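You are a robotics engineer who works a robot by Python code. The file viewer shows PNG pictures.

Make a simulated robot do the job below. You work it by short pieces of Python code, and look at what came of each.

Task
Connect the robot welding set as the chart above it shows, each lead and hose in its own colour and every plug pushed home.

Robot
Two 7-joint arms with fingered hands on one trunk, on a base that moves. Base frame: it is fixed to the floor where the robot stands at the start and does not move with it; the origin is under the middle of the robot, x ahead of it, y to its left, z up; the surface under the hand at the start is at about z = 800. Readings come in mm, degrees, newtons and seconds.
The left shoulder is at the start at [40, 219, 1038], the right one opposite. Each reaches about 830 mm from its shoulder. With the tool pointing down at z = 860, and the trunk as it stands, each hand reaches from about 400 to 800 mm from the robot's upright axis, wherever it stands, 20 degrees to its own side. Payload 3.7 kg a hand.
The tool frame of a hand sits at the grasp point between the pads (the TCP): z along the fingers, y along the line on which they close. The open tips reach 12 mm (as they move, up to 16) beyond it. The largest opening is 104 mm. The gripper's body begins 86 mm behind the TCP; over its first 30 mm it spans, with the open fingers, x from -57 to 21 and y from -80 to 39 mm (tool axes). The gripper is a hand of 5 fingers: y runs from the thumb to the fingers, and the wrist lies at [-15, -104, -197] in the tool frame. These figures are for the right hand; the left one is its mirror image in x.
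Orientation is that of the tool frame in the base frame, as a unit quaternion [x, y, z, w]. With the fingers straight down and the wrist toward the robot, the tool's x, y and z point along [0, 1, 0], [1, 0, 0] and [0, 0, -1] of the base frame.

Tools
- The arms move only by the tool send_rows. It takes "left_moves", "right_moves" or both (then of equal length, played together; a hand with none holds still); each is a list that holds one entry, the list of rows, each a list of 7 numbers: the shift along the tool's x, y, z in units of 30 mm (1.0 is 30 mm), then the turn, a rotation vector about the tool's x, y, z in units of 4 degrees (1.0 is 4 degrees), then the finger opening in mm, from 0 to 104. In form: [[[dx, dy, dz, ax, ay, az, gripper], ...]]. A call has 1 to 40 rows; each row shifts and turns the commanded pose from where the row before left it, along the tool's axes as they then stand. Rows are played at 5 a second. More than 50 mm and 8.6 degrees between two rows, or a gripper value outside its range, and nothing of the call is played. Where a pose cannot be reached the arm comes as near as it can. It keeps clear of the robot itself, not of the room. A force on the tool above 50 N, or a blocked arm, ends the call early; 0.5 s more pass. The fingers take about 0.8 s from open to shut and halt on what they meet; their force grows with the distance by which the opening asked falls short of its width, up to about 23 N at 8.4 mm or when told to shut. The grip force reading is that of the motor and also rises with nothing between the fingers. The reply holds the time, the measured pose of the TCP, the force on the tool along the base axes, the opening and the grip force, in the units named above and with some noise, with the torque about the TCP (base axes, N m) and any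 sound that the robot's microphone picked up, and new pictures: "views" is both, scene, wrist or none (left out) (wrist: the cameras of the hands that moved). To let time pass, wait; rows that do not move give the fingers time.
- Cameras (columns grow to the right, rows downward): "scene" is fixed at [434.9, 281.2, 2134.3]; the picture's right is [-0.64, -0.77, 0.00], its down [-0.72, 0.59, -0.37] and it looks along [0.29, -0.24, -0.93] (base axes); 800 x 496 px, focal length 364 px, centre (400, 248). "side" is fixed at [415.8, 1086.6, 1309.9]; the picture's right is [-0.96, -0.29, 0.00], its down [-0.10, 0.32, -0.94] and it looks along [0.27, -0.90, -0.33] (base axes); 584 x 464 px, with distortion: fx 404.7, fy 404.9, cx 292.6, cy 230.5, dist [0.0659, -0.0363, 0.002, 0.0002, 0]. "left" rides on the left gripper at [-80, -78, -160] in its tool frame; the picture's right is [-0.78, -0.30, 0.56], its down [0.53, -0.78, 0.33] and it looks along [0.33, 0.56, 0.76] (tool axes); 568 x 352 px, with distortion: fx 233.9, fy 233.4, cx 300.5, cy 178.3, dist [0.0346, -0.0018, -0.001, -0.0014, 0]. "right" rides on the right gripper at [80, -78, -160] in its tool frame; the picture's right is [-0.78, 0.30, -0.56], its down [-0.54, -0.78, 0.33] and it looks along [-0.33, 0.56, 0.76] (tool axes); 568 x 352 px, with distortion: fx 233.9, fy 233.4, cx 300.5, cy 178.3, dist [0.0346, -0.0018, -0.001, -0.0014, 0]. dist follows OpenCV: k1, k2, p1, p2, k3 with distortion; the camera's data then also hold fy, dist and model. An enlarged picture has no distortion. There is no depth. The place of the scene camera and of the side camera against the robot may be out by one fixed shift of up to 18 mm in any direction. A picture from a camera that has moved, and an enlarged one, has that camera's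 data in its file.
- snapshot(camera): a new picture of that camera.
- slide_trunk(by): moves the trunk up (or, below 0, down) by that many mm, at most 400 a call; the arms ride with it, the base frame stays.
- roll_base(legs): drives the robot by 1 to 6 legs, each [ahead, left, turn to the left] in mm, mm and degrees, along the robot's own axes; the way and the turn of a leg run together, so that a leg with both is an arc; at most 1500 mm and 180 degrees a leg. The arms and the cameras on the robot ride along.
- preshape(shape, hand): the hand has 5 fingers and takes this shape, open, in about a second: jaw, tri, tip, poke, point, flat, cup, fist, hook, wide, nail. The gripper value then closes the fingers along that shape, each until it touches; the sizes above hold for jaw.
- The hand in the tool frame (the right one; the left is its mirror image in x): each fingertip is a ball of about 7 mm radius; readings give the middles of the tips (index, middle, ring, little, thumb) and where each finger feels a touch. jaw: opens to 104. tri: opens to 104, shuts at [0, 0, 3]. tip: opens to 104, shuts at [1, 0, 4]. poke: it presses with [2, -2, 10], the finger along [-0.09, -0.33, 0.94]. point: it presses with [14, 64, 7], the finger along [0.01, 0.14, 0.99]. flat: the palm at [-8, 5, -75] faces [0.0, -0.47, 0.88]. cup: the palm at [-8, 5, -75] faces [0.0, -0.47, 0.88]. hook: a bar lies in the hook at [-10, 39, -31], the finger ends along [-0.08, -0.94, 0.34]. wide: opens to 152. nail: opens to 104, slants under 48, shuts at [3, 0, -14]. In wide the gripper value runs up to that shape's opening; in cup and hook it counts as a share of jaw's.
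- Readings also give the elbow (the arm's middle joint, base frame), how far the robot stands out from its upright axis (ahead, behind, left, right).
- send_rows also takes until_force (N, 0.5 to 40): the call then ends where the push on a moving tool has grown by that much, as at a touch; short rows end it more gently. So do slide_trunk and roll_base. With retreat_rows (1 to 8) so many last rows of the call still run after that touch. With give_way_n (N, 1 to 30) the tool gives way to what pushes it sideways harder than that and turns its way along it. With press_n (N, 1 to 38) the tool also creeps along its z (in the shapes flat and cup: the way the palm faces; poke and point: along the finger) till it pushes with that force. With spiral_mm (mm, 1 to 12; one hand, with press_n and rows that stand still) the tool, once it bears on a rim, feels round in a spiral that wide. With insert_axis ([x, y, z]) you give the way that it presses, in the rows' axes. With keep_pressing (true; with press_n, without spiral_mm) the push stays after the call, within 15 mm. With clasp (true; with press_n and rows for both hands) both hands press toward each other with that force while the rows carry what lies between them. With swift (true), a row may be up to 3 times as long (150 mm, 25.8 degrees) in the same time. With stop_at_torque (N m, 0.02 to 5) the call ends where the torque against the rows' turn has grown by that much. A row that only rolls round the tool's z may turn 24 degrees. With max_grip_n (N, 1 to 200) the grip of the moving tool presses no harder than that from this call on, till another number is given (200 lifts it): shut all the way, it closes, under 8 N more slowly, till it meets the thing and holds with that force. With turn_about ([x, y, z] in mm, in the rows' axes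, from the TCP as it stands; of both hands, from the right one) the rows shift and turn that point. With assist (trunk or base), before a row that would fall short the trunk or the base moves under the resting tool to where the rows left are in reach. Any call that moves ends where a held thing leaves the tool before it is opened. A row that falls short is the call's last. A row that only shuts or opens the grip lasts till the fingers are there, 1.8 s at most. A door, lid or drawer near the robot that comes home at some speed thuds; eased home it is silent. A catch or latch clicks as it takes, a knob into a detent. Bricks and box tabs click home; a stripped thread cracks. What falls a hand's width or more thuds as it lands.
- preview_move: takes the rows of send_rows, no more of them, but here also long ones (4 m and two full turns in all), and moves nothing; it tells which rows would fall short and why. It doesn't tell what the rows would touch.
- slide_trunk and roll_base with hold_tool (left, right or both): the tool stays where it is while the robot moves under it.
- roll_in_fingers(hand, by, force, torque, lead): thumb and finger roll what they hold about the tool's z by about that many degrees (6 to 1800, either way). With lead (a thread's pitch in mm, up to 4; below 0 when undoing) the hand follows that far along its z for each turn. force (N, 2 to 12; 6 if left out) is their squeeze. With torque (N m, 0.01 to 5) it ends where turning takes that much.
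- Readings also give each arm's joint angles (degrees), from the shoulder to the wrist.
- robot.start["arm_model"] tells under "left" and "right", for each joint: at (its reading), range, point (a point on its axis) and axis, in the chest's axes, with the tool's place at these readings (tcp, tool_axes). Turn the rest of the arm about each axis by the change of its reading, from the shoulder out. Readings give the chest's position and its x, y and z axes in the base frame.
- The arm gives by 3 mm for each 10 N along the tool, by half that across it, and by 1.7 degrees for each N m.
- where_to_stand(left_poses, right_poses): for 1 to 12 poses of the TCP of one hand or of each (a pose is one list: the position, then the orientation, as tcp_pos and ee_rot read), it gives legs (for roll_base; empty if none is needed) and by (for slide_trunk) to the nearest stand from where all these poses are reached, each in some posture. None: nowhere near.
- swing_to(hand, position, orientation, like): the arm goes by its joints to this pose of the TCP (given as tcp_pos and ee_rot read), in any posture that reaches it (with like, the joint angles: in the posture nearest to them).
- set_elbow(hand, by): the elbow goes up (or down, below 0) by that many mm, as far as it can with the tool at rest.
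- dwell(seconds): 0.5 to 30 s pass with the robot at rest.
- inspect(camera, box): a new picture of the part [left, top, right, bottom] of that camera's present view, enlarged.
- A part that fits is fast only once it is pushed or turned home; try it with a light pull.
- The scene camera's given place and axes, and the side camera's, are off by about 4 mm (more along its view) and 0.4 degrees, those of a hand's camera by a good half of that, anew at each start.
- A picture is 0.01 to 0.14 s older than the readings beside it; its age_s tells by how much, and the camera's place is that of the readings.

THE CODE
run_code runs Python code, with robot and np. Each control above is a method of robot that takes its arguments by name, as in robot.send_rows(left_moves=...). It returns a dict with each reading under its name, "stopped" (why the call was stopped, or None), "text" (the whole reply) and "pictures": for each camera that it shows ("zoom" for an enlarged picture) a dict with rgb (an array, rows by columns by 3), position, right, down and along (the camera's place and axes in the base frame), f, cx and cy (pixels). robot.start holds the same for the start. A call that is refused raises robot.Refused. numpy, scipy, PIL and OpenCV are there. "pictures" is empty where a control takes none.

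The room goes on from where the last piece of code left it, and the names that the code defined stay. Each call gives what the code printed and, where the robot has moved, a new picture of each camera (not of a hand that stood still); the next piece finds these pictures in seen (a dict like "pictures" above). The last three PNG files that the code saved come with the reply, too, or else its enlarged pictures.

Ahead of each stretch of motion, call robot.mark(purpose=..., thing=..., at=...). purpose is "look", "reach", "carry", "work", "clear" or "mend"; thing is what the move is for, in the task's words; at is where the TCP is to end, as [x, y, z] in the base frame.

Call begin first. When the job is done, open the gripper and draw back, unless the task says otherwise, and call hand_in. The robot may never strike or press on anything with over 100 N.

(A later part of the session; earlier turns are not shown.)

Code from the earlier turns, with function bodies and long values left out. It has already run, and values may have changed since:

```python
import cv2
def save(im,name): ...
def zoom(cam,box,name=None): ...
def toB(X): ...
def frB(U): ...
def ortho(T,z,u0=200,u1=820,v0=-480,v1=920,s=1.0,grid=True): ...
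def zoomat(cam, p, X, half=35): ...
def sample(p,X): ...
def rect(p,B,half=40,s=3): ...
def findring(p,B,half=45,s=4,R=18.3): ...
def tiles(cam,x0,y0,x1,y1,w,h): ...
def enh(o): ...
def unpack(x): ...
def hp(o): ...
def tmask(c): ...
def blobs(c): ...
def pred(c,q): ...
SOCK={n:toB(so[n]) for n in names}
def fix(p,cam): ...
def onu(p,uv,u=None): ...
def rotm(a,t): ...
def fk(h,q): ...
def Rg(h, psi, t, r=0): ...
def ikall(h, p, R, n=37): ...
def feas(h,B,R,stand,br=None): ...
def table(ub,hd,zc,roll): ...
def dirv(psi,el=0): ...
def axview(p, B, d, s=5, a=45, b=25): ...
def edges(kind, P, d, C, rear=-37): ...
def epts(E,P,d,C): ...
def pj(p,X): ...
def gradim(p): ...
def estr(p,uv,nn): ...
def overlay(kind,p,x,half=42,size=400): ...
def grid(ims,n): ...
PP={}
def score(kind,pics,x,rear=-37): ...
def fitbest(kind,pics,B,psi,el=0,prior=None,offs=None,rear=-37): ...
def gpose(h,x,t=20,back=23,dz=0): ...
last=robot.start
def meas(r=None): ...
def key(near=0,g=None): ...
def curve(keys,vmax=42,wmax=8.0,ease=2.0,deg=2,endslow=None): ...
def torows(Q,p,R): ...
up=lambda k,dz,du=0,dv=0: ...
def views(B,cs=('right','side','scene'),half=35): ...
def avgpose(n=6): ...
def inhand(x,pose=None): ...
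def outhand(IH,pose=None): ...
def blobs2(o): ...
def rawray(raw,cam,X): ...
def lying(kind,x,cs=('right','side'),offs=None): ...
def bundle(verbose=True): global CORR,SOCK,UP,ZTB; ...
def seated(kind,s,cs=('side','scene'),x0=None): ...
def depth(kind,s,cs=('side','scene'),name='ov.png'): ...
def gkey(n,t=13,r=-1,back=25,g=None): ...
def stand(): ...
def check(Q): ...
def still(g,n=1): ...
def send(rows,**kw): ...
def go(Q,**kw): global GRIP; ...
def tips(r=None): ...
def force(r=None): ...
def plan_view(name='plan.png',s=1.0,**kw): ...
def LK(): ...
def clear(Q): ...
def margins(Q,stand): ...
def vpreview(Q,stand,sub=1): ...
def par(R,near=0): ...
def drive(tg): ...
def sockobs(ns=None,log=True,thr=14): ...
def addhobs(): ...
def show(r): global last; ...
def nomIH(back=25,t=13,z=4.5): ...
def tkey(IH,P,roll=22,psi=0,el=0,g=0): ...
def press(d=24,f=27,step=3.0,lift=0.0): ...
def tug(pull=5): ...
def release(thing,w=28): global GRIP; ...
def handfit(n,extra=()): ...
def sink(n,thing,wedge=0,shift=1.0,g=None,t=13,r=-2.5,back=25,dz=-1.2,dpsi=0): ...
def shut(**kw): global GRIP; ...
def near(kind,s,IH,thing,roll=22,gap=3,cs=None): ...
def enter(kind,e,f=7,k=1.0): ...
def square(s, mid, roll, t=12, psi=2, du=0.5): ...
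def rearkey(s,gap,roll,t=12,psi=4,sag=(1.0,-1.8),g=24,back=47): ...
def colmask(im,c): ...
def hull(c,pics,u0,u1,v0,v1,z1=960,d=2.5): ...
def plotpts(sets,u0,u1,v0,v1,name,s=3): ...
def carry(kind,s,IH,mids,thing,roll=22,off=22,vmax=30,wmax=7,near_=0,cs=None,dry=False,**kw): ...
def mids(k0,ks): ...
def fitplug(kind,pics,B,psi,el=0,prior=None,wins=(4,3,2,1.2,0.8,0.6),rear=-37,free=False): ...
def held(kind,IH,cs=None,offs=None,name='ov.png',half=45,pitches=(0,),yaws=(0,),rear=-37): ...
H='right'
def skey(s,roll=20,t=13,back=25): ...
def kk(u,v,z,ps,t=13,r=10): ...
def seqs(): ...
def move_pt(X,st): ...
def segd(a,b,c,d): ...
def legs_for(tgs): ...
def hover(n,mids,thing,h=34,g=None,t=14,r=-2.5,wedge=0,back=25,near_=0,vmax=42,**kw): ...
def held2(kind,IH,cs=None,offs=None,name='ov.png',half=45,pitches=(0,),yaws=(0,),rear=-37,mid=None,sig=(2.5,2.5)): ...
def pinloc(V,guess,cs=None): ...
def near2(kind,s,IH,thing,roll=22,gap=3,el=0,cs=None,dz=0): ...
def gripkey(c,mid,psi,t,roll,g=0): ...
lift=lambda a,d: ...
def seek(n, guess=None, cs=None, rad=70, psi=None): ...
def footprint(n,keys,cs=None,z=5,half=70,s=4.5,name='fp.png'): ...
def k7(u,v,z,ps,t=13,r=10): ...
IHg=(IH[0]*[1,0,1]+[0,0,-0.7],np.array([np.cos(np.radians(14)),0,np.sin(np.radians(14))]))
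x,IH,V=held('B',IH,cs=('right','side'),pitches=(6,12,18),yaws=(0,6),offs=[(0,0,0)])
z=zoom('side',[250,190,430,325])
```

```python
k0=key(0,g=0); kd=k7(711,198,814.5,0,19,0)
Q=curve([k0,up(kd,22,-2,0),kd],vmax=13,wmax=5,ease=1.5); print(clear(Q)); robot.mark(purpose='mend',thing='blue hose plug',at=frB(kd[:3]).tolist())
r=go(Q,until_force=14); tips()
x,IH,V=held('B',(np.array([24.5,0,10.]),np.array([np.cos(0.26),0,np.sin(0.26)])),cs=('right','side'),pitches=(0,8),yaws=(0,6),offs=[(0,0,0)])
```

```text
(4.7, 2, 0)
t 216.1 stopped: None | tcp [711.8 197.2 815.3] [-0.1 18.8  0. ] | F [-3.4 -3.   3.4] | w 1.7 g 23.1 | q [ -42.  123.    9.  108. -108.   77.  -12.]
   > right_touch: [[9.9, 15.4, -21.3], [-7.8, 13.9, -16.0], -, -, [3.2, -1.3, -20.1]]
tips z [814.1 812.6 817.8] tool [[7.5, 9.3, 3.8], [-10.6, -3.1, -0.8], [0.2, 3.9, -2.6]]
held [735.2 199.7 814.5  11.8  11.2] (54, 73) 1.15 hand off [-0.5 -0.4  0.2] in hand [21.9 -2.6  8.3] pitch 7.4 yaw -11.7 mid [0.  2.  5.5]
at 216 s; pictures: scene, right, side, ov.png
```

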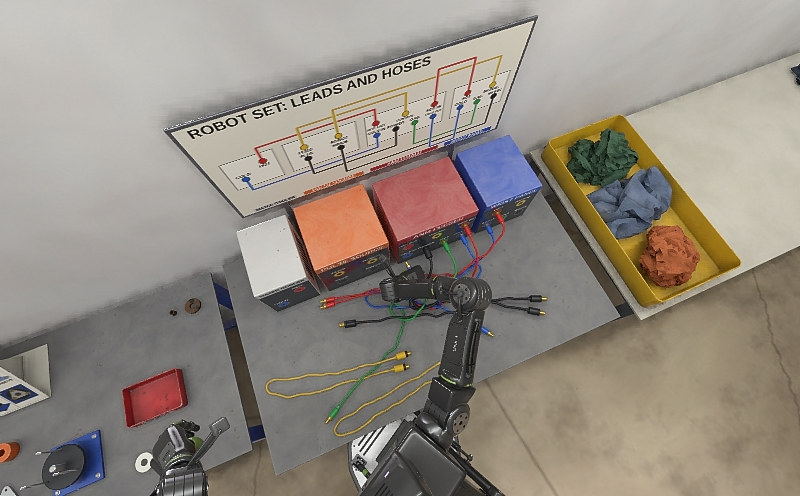

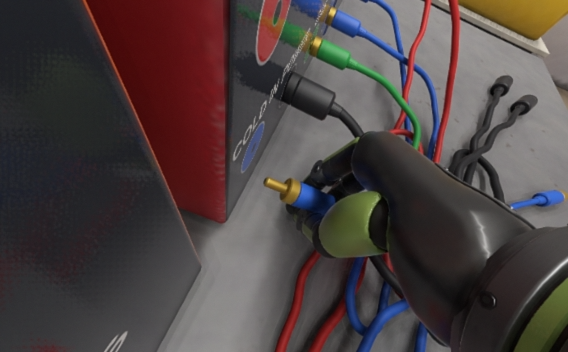

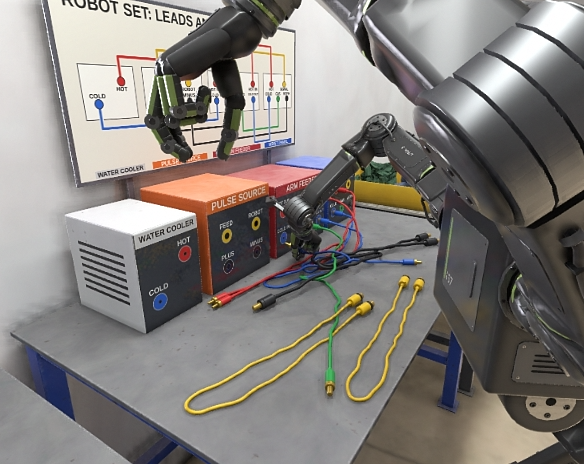

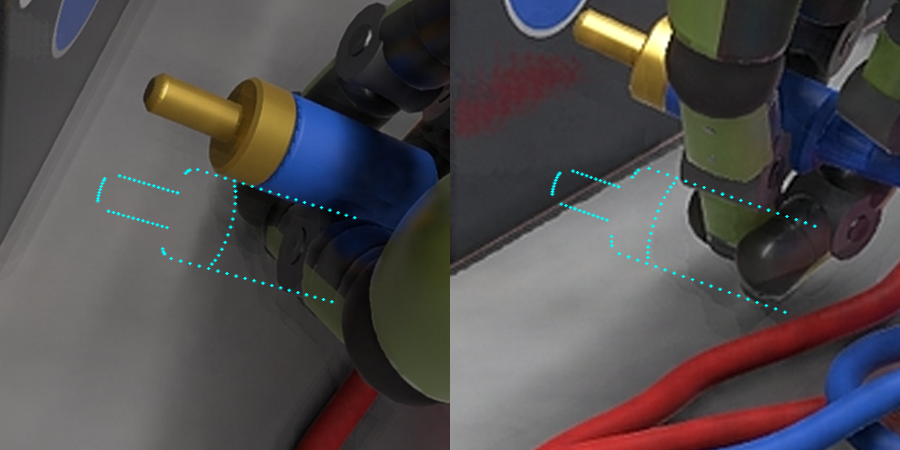

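```python
def refind(kind,IH,cs=None,els=(0,10,20),psis=(0,),half=60):
    cs=cs or (H,'side'); xp=outhand(IH); V=views(xp[:3],cs=cs,half=half); pc=pinloc(V,xp[:3]+8*dirv(xp[3],xp[4])); best=None
    for el in els:
        for ps in psis:
            d=dirv(xp[3]+ps,el); P=pc-(10 if kind=='K' else 6 if kind=='Y' else 0)*d; x,q=fitplug(kind,list(V.values()),P,xp[3]+ps,el,free=True); s_=score(kind,list(V.values()),x,-37)
            if best is None or s_>best[1]: best=(x,s_)
    return held2(kind,inhand(best[0]),cs=cs,offs=[(0,0,0)],sig=(6,6),pitches=(0,-4,4))
x,IH,V=refind('B',(np.array([24.5,4,-18.]),np.array([1.,0,0.1])),psis=(0,8))
```

```text
held [734.  193.9 846.2   8.   12.6] (150, 155) 2.51 hand off [-1.2 -0.4 -1. ] in hand [ 31.    3.2 -22.1] pitch 6.1 yaw -7.9 mid [  0.    7.5 -25.4]
at 216 s; pictures: ov.png
```

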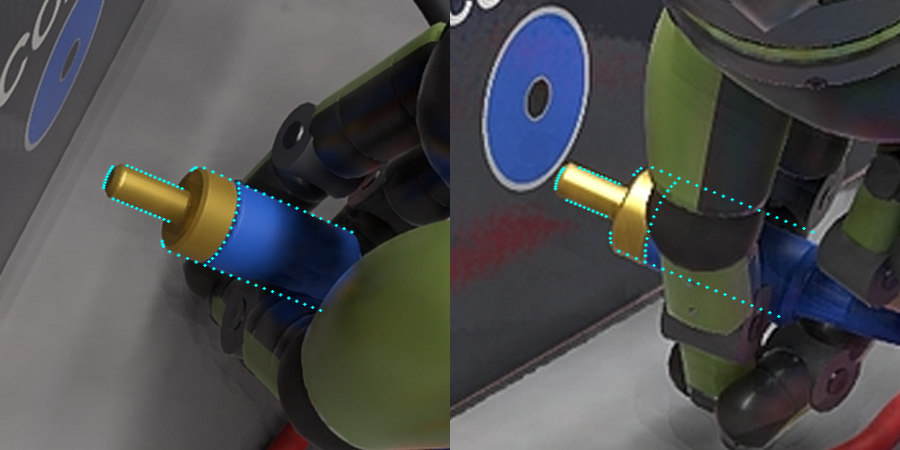

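```python
ks=tkey(IH,SOCK['COLDIN']-[4,0,0]-16*dirv(0,16),roll=24,el=16); print(ks,[clear([up(ks,0,d)]) for d in (0,4,8)],check(curve([key(0,g=0),ks],vmax=12,wmax=5)))
x,IH,e=near2('B','COLDIN',IH,'blue hose plug into COLD IN',roll=24,gap=4,el=16,cs=('right','side'))
```

```text
7 rows; clear (-0.9, 6, 0) margin 24 [24, 30, 38, 39] | every row is in reach
[724.3 198.6 827.7  -1.6  20.1  24.    0. ] [(-0.9, 0, 0), (-4.6, 0, 0), (-8.3, 0, 0)] True
aim [724.3 198.6 827.7  -1.6  20.1  24.    0. ] clearance in (-10.0, 0, 0) home (-14.9, 0, 0)
t 218.1 stopped: None | tcp [722.8 198.4 828. ] [-1.3 20.5 24.1] | F [-5.5 -1.1  2. ] | w 1.7 g 23.2 | q [ -16.  102.   -1.  105. -106.   71.  -26.]
   > right_touch: [[8.5, 15.4, -20.7], [-9.5, 14.1, -18.1], -, -, [1.6, 0.0, -20.3]]
tips z [822.5 826.1 827.8] tool [[6.5, 9.1, 4.5], [-11.0, -3.5, -0.2], [0.0, 4.7, -2.0]]
held [743.9 181.6 855.   -0.2  20. ] (153, 170) 2.78 hand off [-0.7  0.1 -1. ] in hand [ 31.    3.9 -21.8] pitch 2.4 yaw -9.0 mid [  0.    8.8 -23.1]
tip - socket [-5.9 -0.7  1. ]
at 218 s; pictures: scene, right, side, ov.png
```

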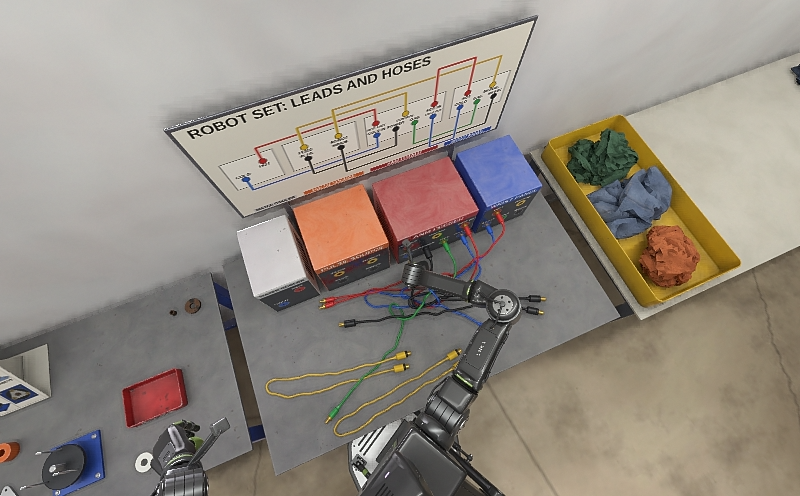

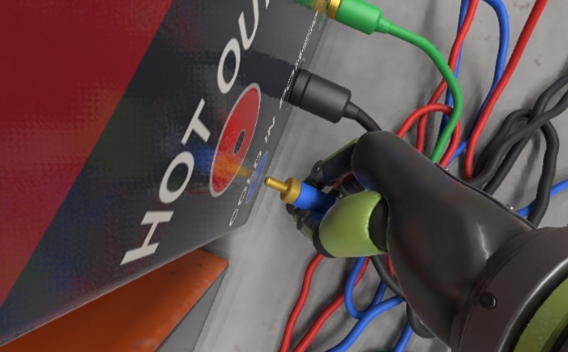

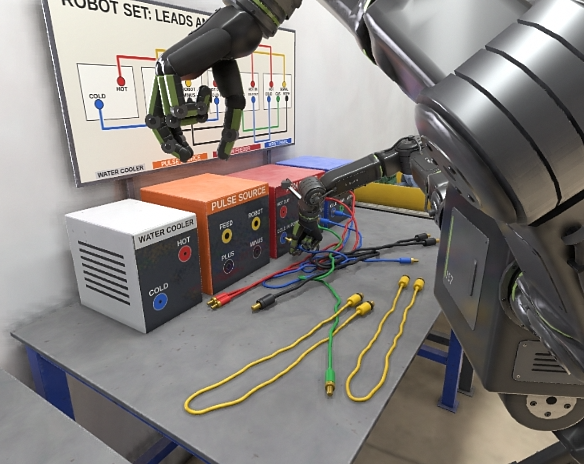

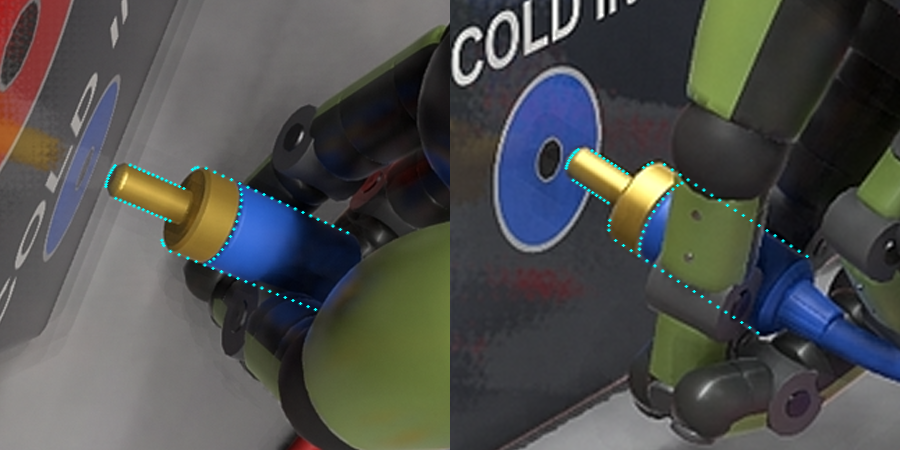

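```python
S=SOCK['COLDIN']; tip=IH[0]+16*IH[1]; k0=key(0,g=0)
K=[gripkey(S+[d,0,-0.8],tip,k0[3]+1.2*min(1,i/2+0.5),t,k0[5]) for i,(d,t) in enumerate([(-4.5,23),(-2.5,25),(0,25.5),(2.5,25.5),(5,25.5),(7,25.5)])]
print([clear([k])[0] for k in K])
r=go(K,until_force=6); tips()
x,IH,V=held2('B',IH,cs=('right','side'),offs=[(0,0,0)],pitches=(0,-5,5)); print('tip - socket',x[:3]+16*dirv(x[3],x[4])-S, clear([key(0)]))
```

```text
[6.6, 10.0, 8.8, 6.3, 3.8, 1.9]
t 220.0 stopped: None | tcp [736.1 198.9 822.9] [-0.1 25.3 24.3] | F [-8.  -1.6  1.8] | w 1.7 g 22.7 | q [ -19.  101.    1.  105. -111.   68.  -22.]
   > right_touch: [[8.6, 16.5, -23.0], [-11.2, 15.0, -19.3], -, -, [1.9, 0.1, -21.4]]
tips z [818.  820.2 822.6] tool [[6.5, 9.1, 4.5], [-11.0, -3.5, -0.2], [0.0, 4.7, -2.0]]
held [753.4 180.3 851.8  -1.2  26.6] (140, 172) 2.72 hand off [-0.8  0.  -1.1] in hand [ 30.2   5.1 -23.4] pitch 0.4 yaw -9.7 mid [  0.   10.3 -23.6]
tip - socket [ 2.9 -2.3 -0.6] (3.5, 0, 0)
at 221 s; pictures: scene, right, side, ov.png
```

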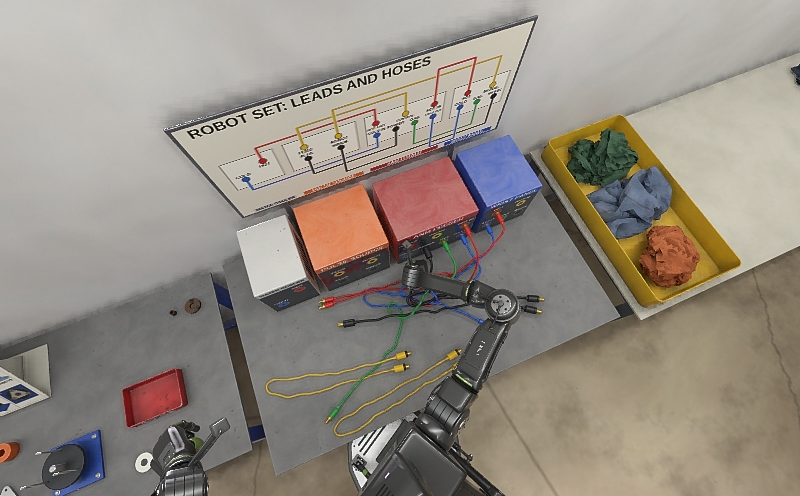

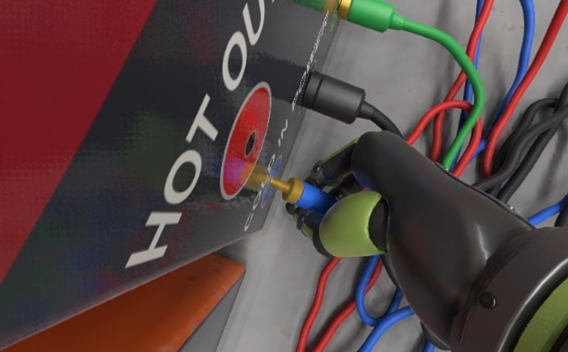

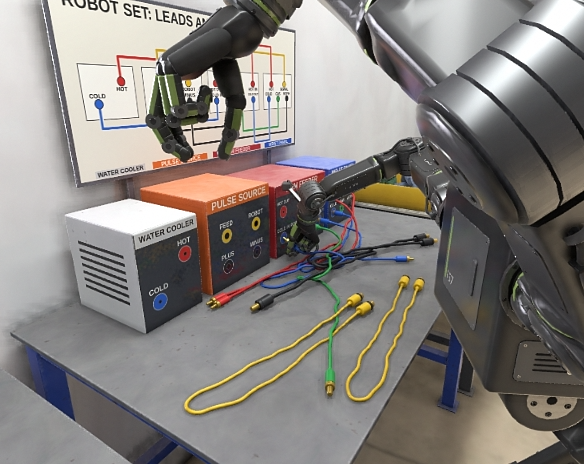

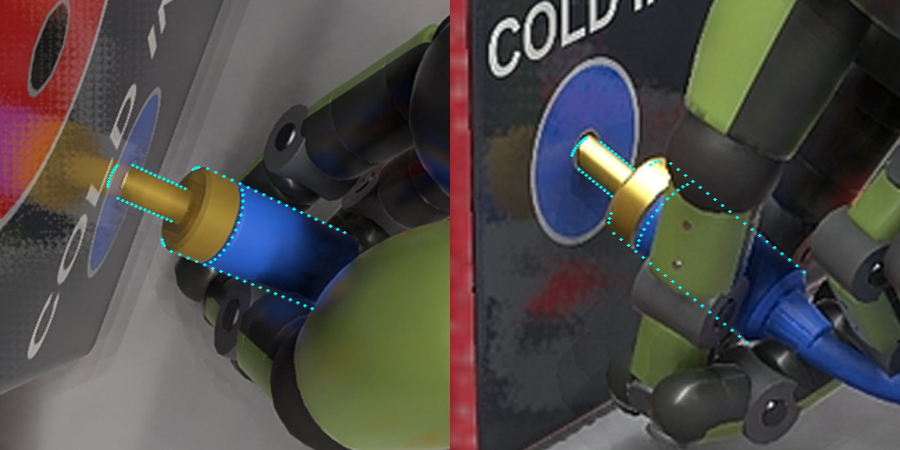

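```python
k0=key(0,g=0); p,R=meas(); ax=(R.T@[1,0,0]).tolist()
Q=[up(k0,dz,du) for dz,du in [(1.5,-0.3),(4,-1),(6.5,-1.5),(9,-2),(11.5,-2.2),(14,-2.2),(16.5,-2),(18.5,-1.6),(20.5,-1),(22,-0.5)]]
r=go(Q,press_n=12,insert_axis=ax); tips()
x,IH,V=held2('B',IH,cs=('right','side'),offs=[(0,0,0)],pitches=(0,-10,-18,-26),sig=(4,4)); print('tip - socket',x[:3]+16*dirv(x[3],x[4])-S, clear([key(0)]))
```

```text
t 223.0 stopped: None | tcp [735.2 199.8 835.6] [-0.8 24.5 24.6] | F [-12.    0.7 -10.9] | w 1.8 g 23.0 | q [ -15.  101.   -1.  106. -109.   71.  -23.]
   > right_touch: [[9.6, 16.1, -19.9], [-12.2, 14.9, -19.2], -, -, [1.9, 0.2, -22.2]]
tips z [830.5 833.2 835.3] tool [[6.5, 9.1, 4.5], [-11.6, -3.1, -0.8], [0.0, 4.7, -2.0]]
held [754.3 181.  856.2  -2.   11.3] (150, 163) 2.48 hand off [-0.8  0.  -1.1] in hand [ 28.6   8.3 -16. ] pitch 13.7 yaw -3.7 mid [  0.   10.2 -23. ]
tip - socket [ 5.2 -1.8 -0.2] (6.3, 0, 0)
at 223 s; pictures: scene, right, side, ov.png
```

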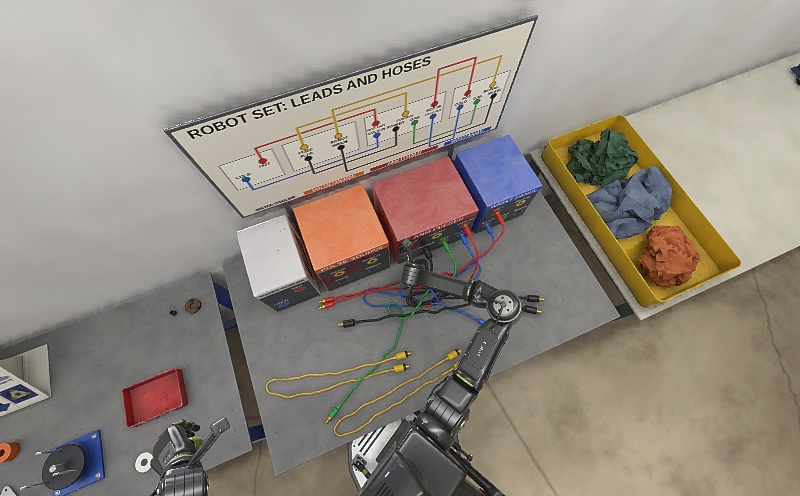

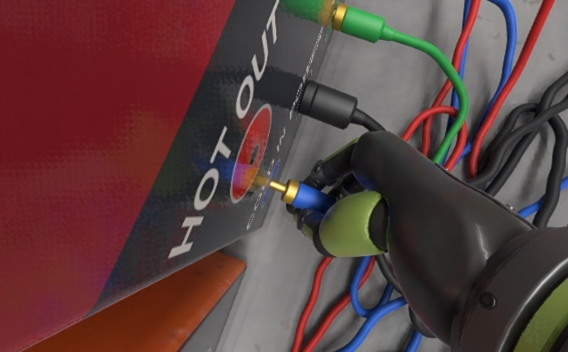

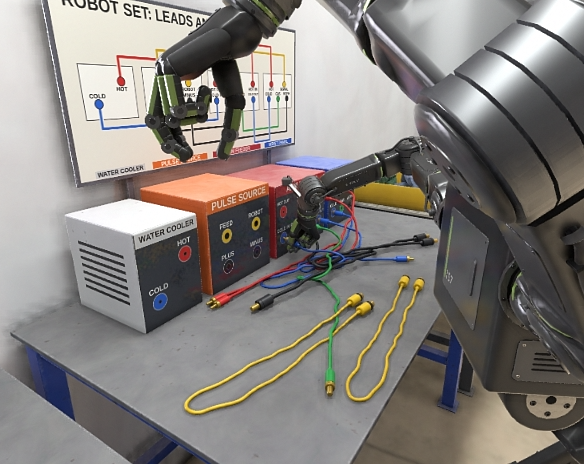

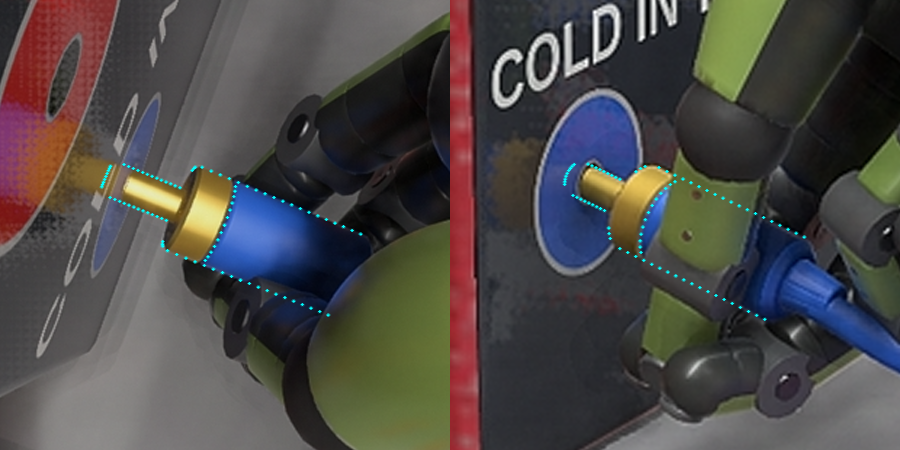

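```python
k0=key(0,g=0); p,R=meas(); ax=(R.T@[1,0,0]).tolist()
Q=[up(k0,dz,du,dz*0.08) for dz,du in [(2,0),(4.5,0),(7,0.3),(9.5,0.8),(11.5,1.5),(12.5,2)]]
r=go(Q,press_n=13,insert_axis=ax); tips()
x,IH,V=held2('B',IH,cs=('right','side'),offs=[(0,0,0)],pitches=(0,-6,-12),sig=(4,4)); print('tip - socket',x[:3]+16*dirv(x[3],x[4])-S, clear([key(0)]))
```

```text
t 224.5 stopped: None | tcp [736.5 199.2 846. ] [-1.2 23.6 24.6] | F [-12.4  -2.  -16.2] | w 1.8 g 23.3 | q [ -14.  102.    0.  105. -107.   72.  -25.]
   > right_touch: [[10.6, 16.7, -12.8], [-11.8, 16.0, -19.6], -, -, [0.6, 4.1, -8.9]]
tips z [841.1 843.7 845.7] tool [[6.9, 10.4, 3.7], [-11.6, -3.1, -0.8], [0.0, 4.7, -2.0]]
held [758.3 182.1 859.6  -1.3   1.3] (147, 158) 2.56 hand off [-1.2 -0.8 -0.2] in hand [28.   9.5 -8.8] pitch 22.3 yaw -0.4 mid [  0.    9.7 -20.3]
tip - socket [ 9.5 -0.6  0.4] (10.2, 0, 0)
at 224 s; pictures: scene, right, side, ov.png
```

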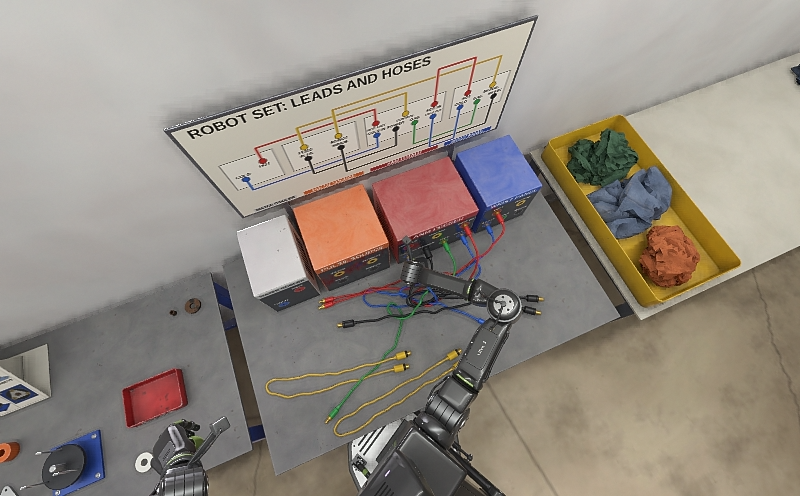

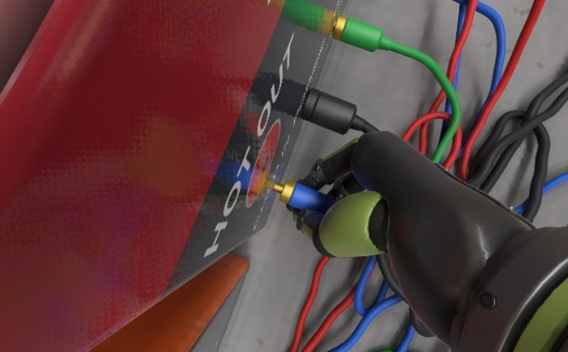

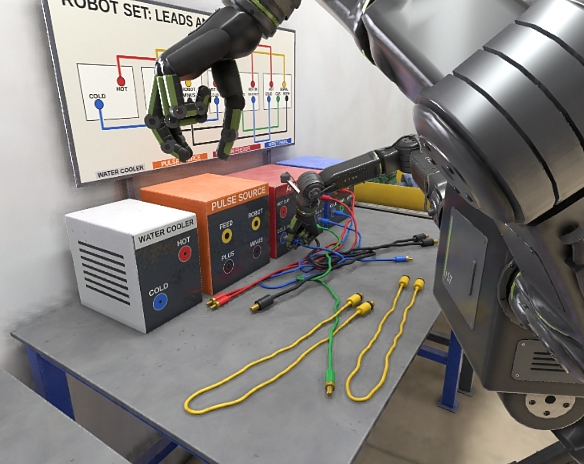

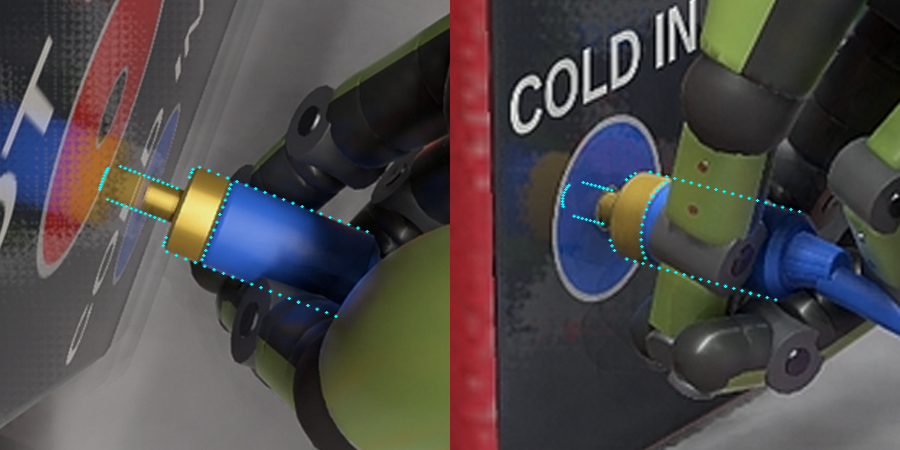

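```python
k0=key(0,g=0); Q=[up(k0,-6*min(1,i/3),15*i/6,-0.4*min(1,i/2)) for i in range(1,7)]
r=go(Q,until_force=24); tips()
x,IH,V=held2('B',IH,cs=('right','side'),offs=[(0,0,0),(-4,0,0)],sig=(4,4)); print('front - socket',x[:3]-S, clear([key(0)]))
```

```text
t 226.3 stopped: stopped in row 6 (right hand): the force on the tool changed by as much as was asked; the commanded pose now lies on the row's line, as far along as the tool got | tcp [739.2 197.7 841.2] [-2.  22.9 24.5] | F [-11.2  -2.1   2.5] | w 1.5 g 22.6 | q [ -19.  104.    3.  103. -106.   70.  -25.]
   > right_touch: [[10.3, 15.4, -13.6], [-11.8, 16.1, -20.4], -, -, [1.0, 2.5, -7.4]]
tips z [836.9 839.  840.9] tool [[8.0, 10.0, 3.6], [-11.6, -3.1, -0.8], [0.0, 4.7, -2.0]]
held [758.9 182.1 858.6  -1.3   4.7] (143, 156) 2.39 hand off [-0.7 -0.2 -0.6] in hand [ 27.2   6.4 -12.4] pitch 18.9 yaw -2.5 mid [  0.    7.6 -21.7]
front - socket [-5.8 -0.2 -0.9] (3.4, 0, 0)
at 226 s; pictures: scene, right, side, ov.png
```

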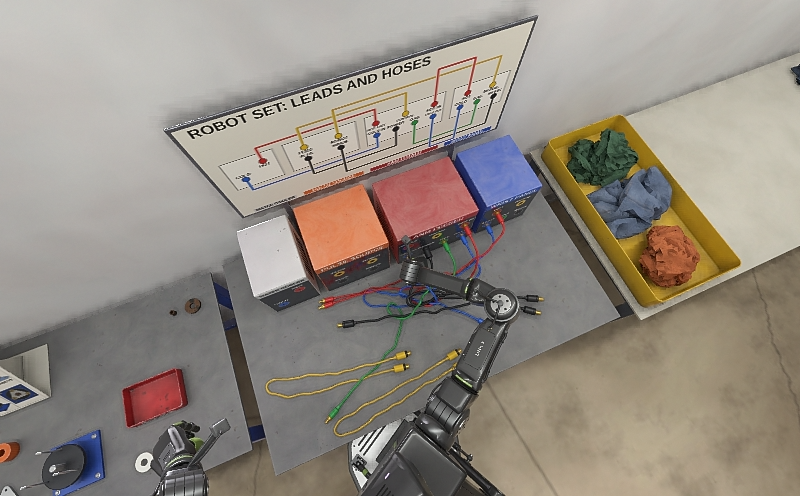

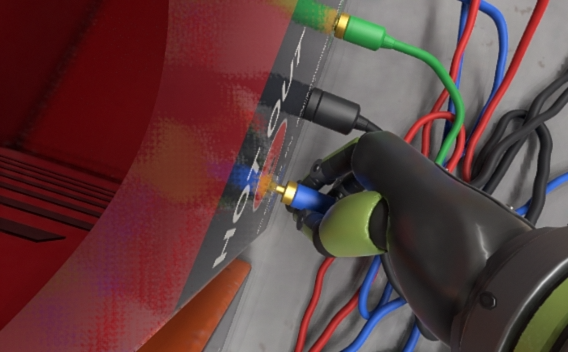

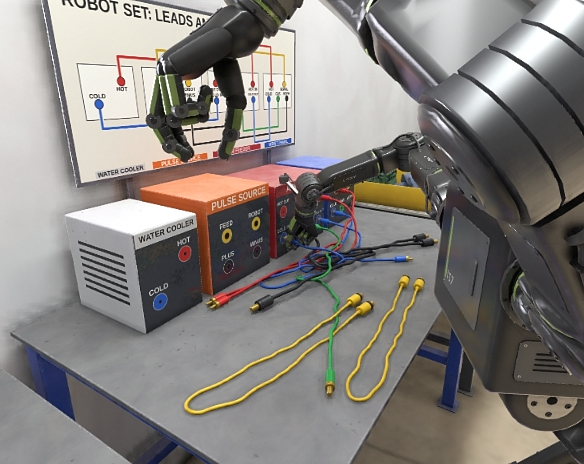

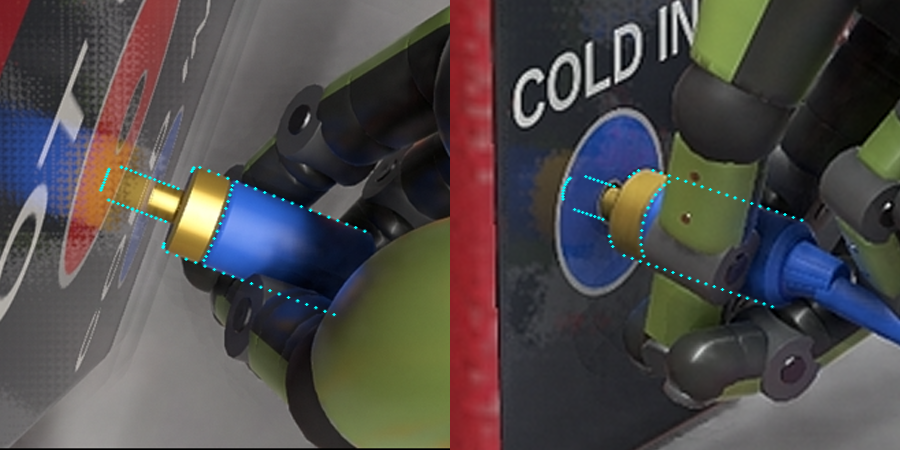

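```python
k0=key(0,g=0); p,R=meas(); mid=IH[0]-IH[1]*IH[0][0]/IH[1][0]; c=p+R@mid
Q=[gripkey(c+[du,0.5,dz],mid,k0[3]+dt*0.45,k0[4]+dt,k0[5]) for du,dz,dt in [(0,3.5,1.5),(1,6.5,3),(4,7.5,3),(7,7.5,3),(10,7.5,3),(13,7.5,3),(15,7.5,3)]]
print([clear([q])[0] for q in Q])
r=go(Q,until_force=36); tips()
x,IH,V=held2('B',IH,cs=('right','side'),offs=[(0,0,0),(-4,0,0)],pitches=(0,-5),sig=(4,4)); print('front - socket',x[:3]-S, clear([key(0)]))
```

```text
[9.3, 14.2, 13.2, 11.7, 10.3, 8.8, 6.8]
t 228.3 stopped: None | tcp [743.9 197.7 842.4] [-1.9 24.8 24.6] | F [-34.9  -1.7  -7.1] | w 1.5 g 22.9 | q [ -21.  104.    4.  103. -106.   69.  -23.]
   > right_touch: [[10.0, 15.2, -13.1], [-12.8, 16.3, -21.0], -, -, [-0.8, 2.3, -7.8]]
tips z [838.3 839.9 842.1] tool [[8.0, 10.0, 3.6], [-11.6, -3.1, -0.8], [0.0, 4.7, -2.0]]
held [759.3 181.2 858.4  -1.5   5.2] (129, 144) 2.27 hand off [-1.6 -1.   0. ] in hand [ 23.4   7.9 -12.5] pitch 20.3 yaw -2.5 mid [  0.    9.  -21.1]
front - socket [-5.4 -1.1 -1.2] (5.5, 0, 0)
at 228 s; pictures: scene, right, side, ov.png
```

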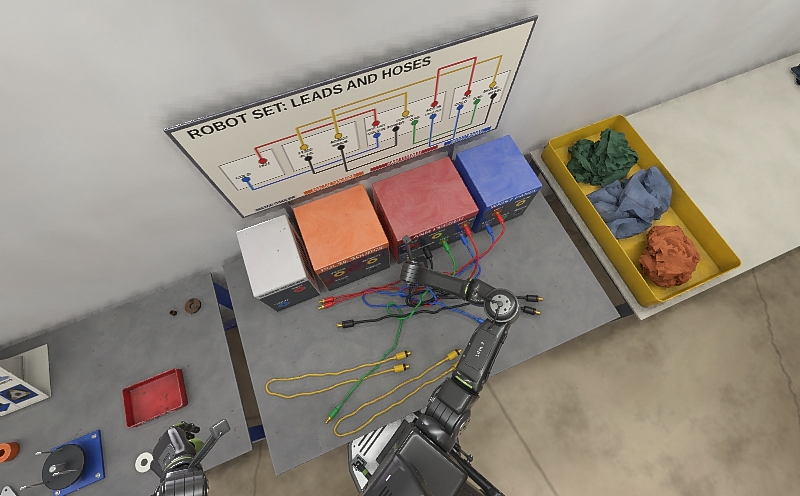

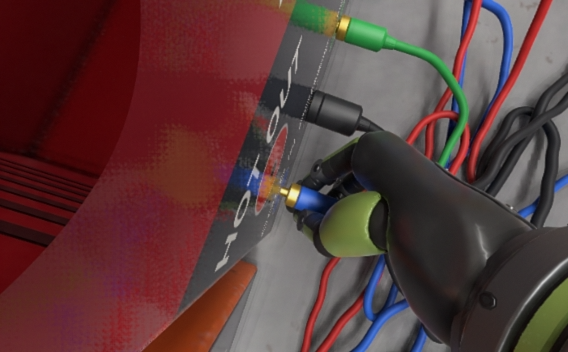

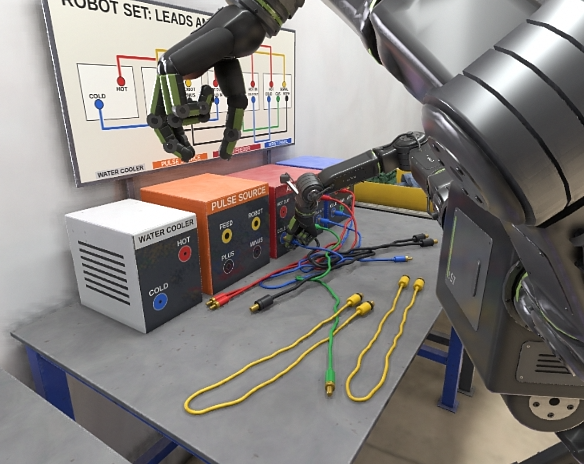

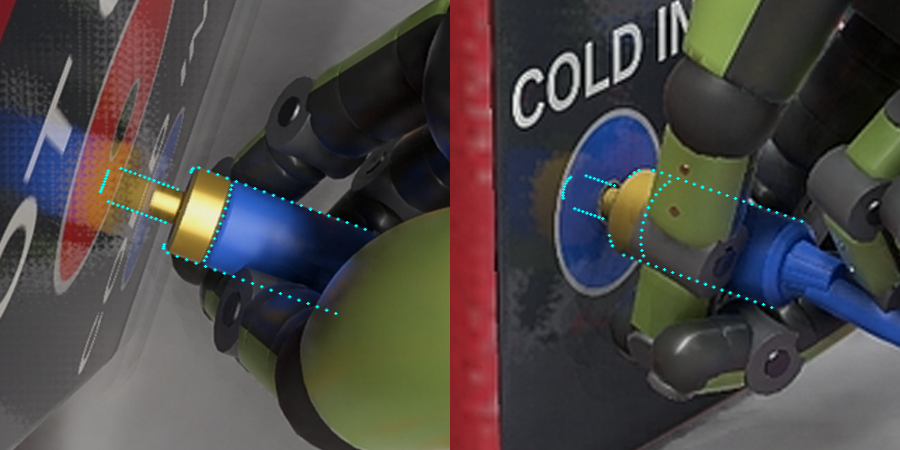

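```python
k0=key(0,g=0); p,R=meas(); mid=IH[0]-IH[1]*IH[0][0]/IH[1][0]; c=p+R@mid
Q=[gripkey(c+[du,dv,dz],mid,k0[3]+dt*0.45,k0[4]+dt,k0[5]) for du,dv,dz,dt in [(-1,0.3,2.5,-0.5),(-1,0.6,5,-1),(0,0.9,7,-1.5),(2,0.9,7.5,-1.5),(4,0.9,7.5,-1.5)]]
print([clear([q])[0] for q in Q])
r=go(Q); tips()
x,IH,V=held2('B',IH,cs=('right','side'),offs=[(0,0,0),(-4,0,0),(4,0,0)],pitches=(0,-5),sig=(4,4)); print('front - socket',x[:3]-S, clear([key(0)]))
```

```text
[7.2, 8.5, 9.2, 9.1, 8.6]
t 229.7 stopped: None | tcp [748.3 198.7 845.2] [-2.2 23.3 25.1] | F [-29.   -2.1 -12.8] | w 1.6 g 22.8 | q [ -23.  105.    6.  101. -103.   69.  -25.]
   > right_touch: [[10.0, 16.0, -12.2], [-13.7, 16.0, -20.0], -, -, [0.3, 3.0, -9.5]]
   > heard: snap
tips z [839.8 843.  844.9] tool [[7.6, 10.8, 4.3], [-11.6, -3.1, -0.8], [0.0, 4.7, -2.0]]
held [761.5 179.4 855.9  -2.5  -3.1] (124, 145) 2.24 hand off [1.3 0.9 0. ] in hand [ 19.8  12.5 -10.7] pitch 26.0 yaw 1.6 mid [  0.   11.9 -20.4]
front - socket [-3.3 -2.9 -3.6] (4.1, 0, 0)
at 230 s; pictures: scene, right, side, ov.png
```

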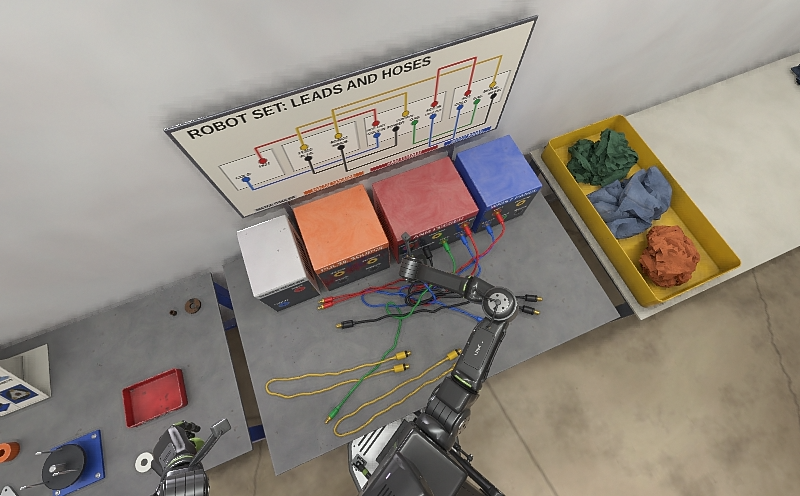

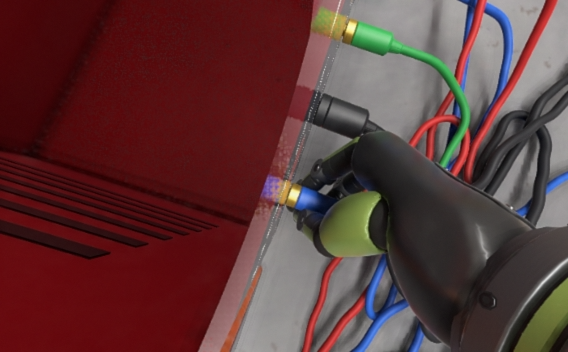

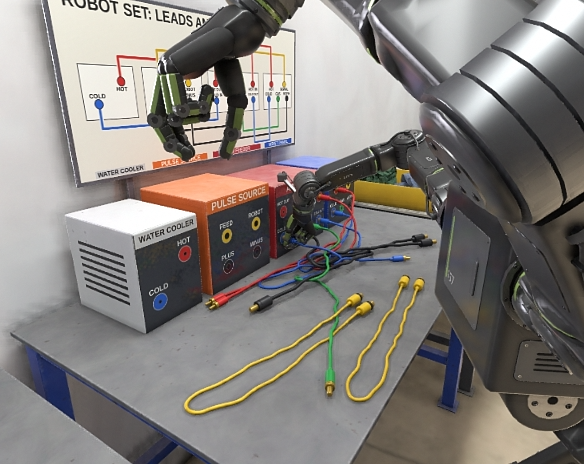

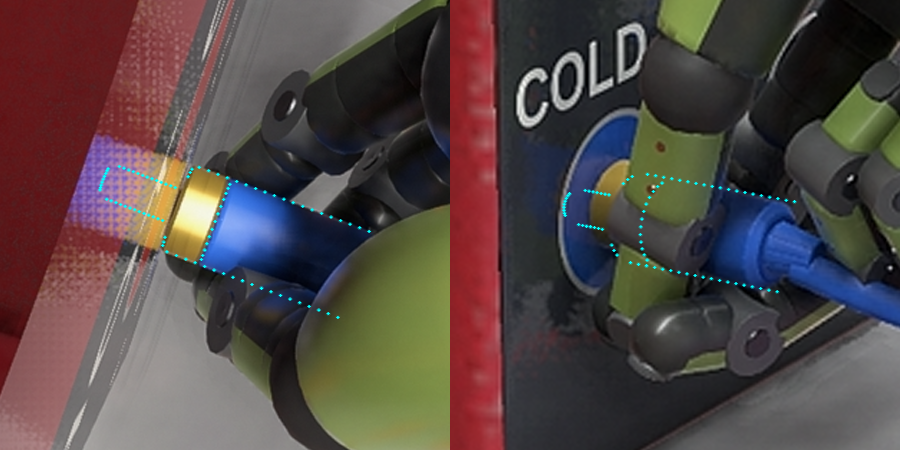

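```python
k0=key(0,g=0); r=go([up(k0,-1.5,-5),up(k0,-3,-10),up(k0,-3.5,-13)])
if force()[0]<2: k0=key(0,g=0); r=go([up(k0,0,-(4-force()[0])/2.2)])
V=views(S-[15,0,0],cs=('right','side'),half=36); save(np.hstack([axview(V[c],S-[20,0,0],dirv(0),s=7,a=42,b=22) for c in V]),'ov.png')
if force()[0]>1.5:
    k0=key(0,g=36); p,R=meas(); robot.mark(purpose='clear',thing='blue hose plug',at=frB(p).tolist())
    a=k0.copy(); a[:3]+=R[:,1]*6+[0,0,3]; r=go([k0,k0,a])
T=plan_view('plan.png',s=1.8,u0=280,v0=-205,v1=560)
```

```text
t 230.6 stopped: None | tcp [747.6 198.8 845.6] [-1.7 23.7 24.8] | F [ -4.3  -4.8 -10.3] | w 1.5 g 22.8 | q [ -19.  104.    4.  103. -105.   70.  -25.]
   > right_touch: [[10.0, 16.4, -12.6], [-12.9, 15.8, -19.9], -, -, [1.0, 3.1, -8.9]]
t 231.1 stopped: None | tcp [747.1 199.  845.6] [-1.5 23.9 24.9] | F [  2.6  -4.7 -10.1] | w 1.5 g 23.0 | q [ -18.  104.    3.  103. -106.   70.  -25.]
   > right_touch: [[9.6, 16.4, -11.9], [-13.4, 16.1, -20.7], -, -, [1.0, 2.6, -10.0]]
t 233.7 stopped: None | tcp [746.7 199.  849. ] [-1.4 22.4 25.9] | F [0.5 2.  7.4] | w 36.5 g 0.1 | q [ -18.  103.    4.  101. -103.   70.  -28.]
   > right hand out of reach, approached as far as the arm can: row 1 (row 1: the arm can't take that pose from this posture; short by 0.0 mm and 3.0 degrees)
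at 234 s; pictures: scene, right, side, ov.png, plan.png
```

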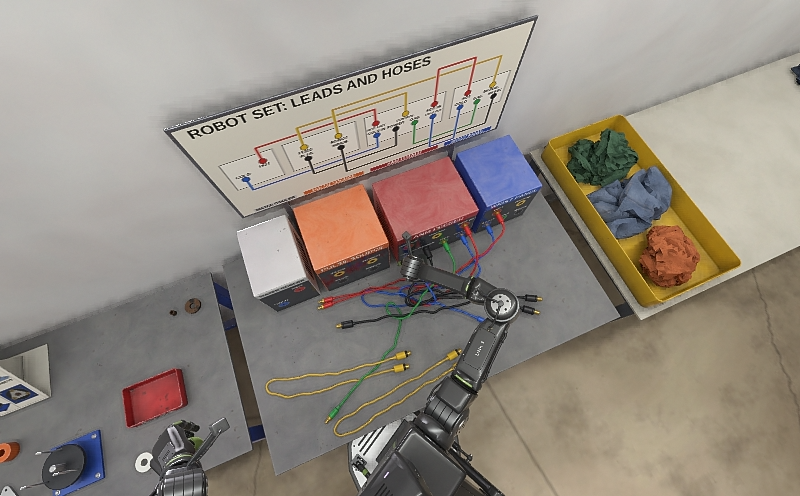

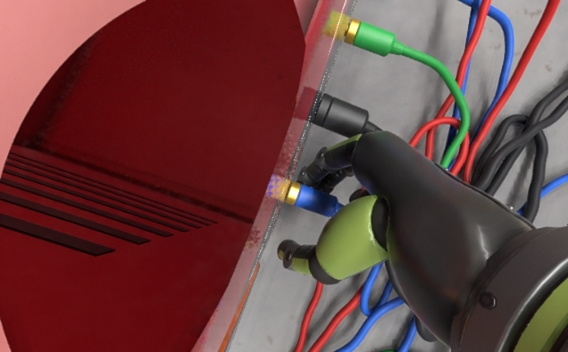

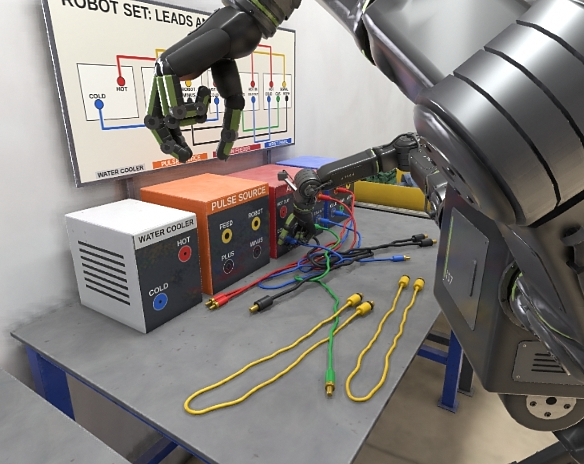

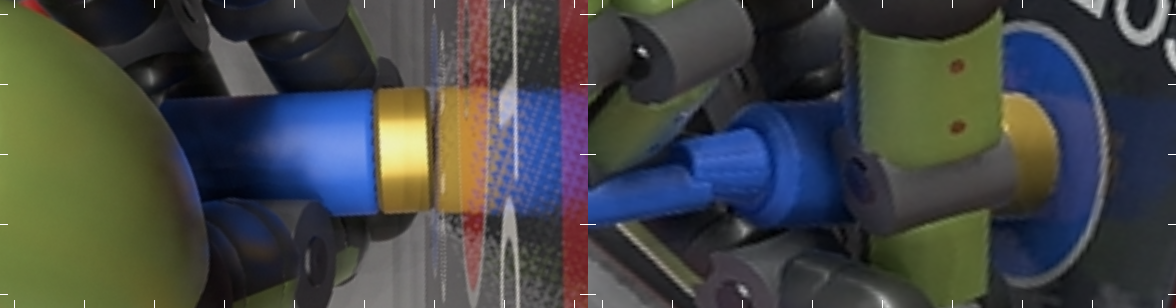

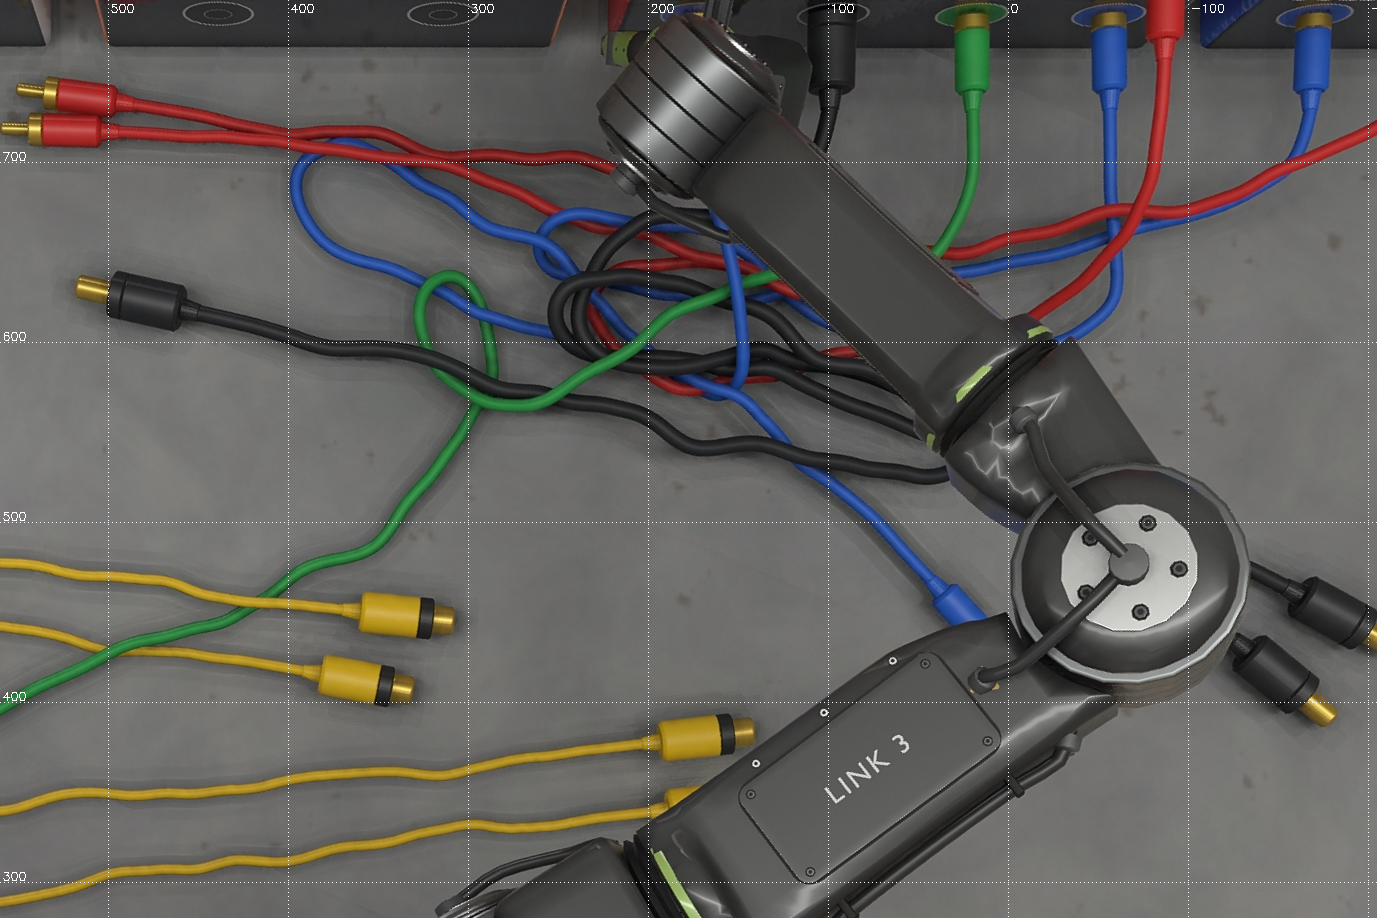

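```python
PP['RA1']=lying('R',np.array([738,535,808.5,85,0.]),cs=('scene','side')); PP['RA2']=lying('R',np.array([718,543,808.5,90,0.]),cs=('scene','side'))
x=hover('RA2',lambda a,b:[lift(a,75),kk(665,330,925,30,14,12),kk(685,470,890,80,13,0),up(b,22,-3,-5)],'red hose plug',h=34,g=24,t=13,wedge=-8)
```

```text
plug [738.4 534.9 808.6  81.6  -0.4] (163, 177) 2.81
plug [718.4 543.7 808.4  88.6   0.4] (163, 182) 2.86
18 rows; clear (16.0, 0, 0) margin 24 [42, 35, 29, 26, 24, 24, 26, 31, 32] | every row is in reach
path clearance (16.0, 0, 0)
t 238.3 stopped: None | tcp [709.5 518.3 848.3] [88.5 13.4 -2.9] | F [ 0.2 -0.1  0.5] | w 23.2 g 0.0 | q [ -56.  139.   35.  109. -126.   48.  -60.]
RA2 was [718.4 543.7 808.4  88.6   0.4] now [719.1 543.  807.9  87.4  -0.7] (85, 87) 2.69
at 238 s; pictures: scene, right, side, ov.png
```

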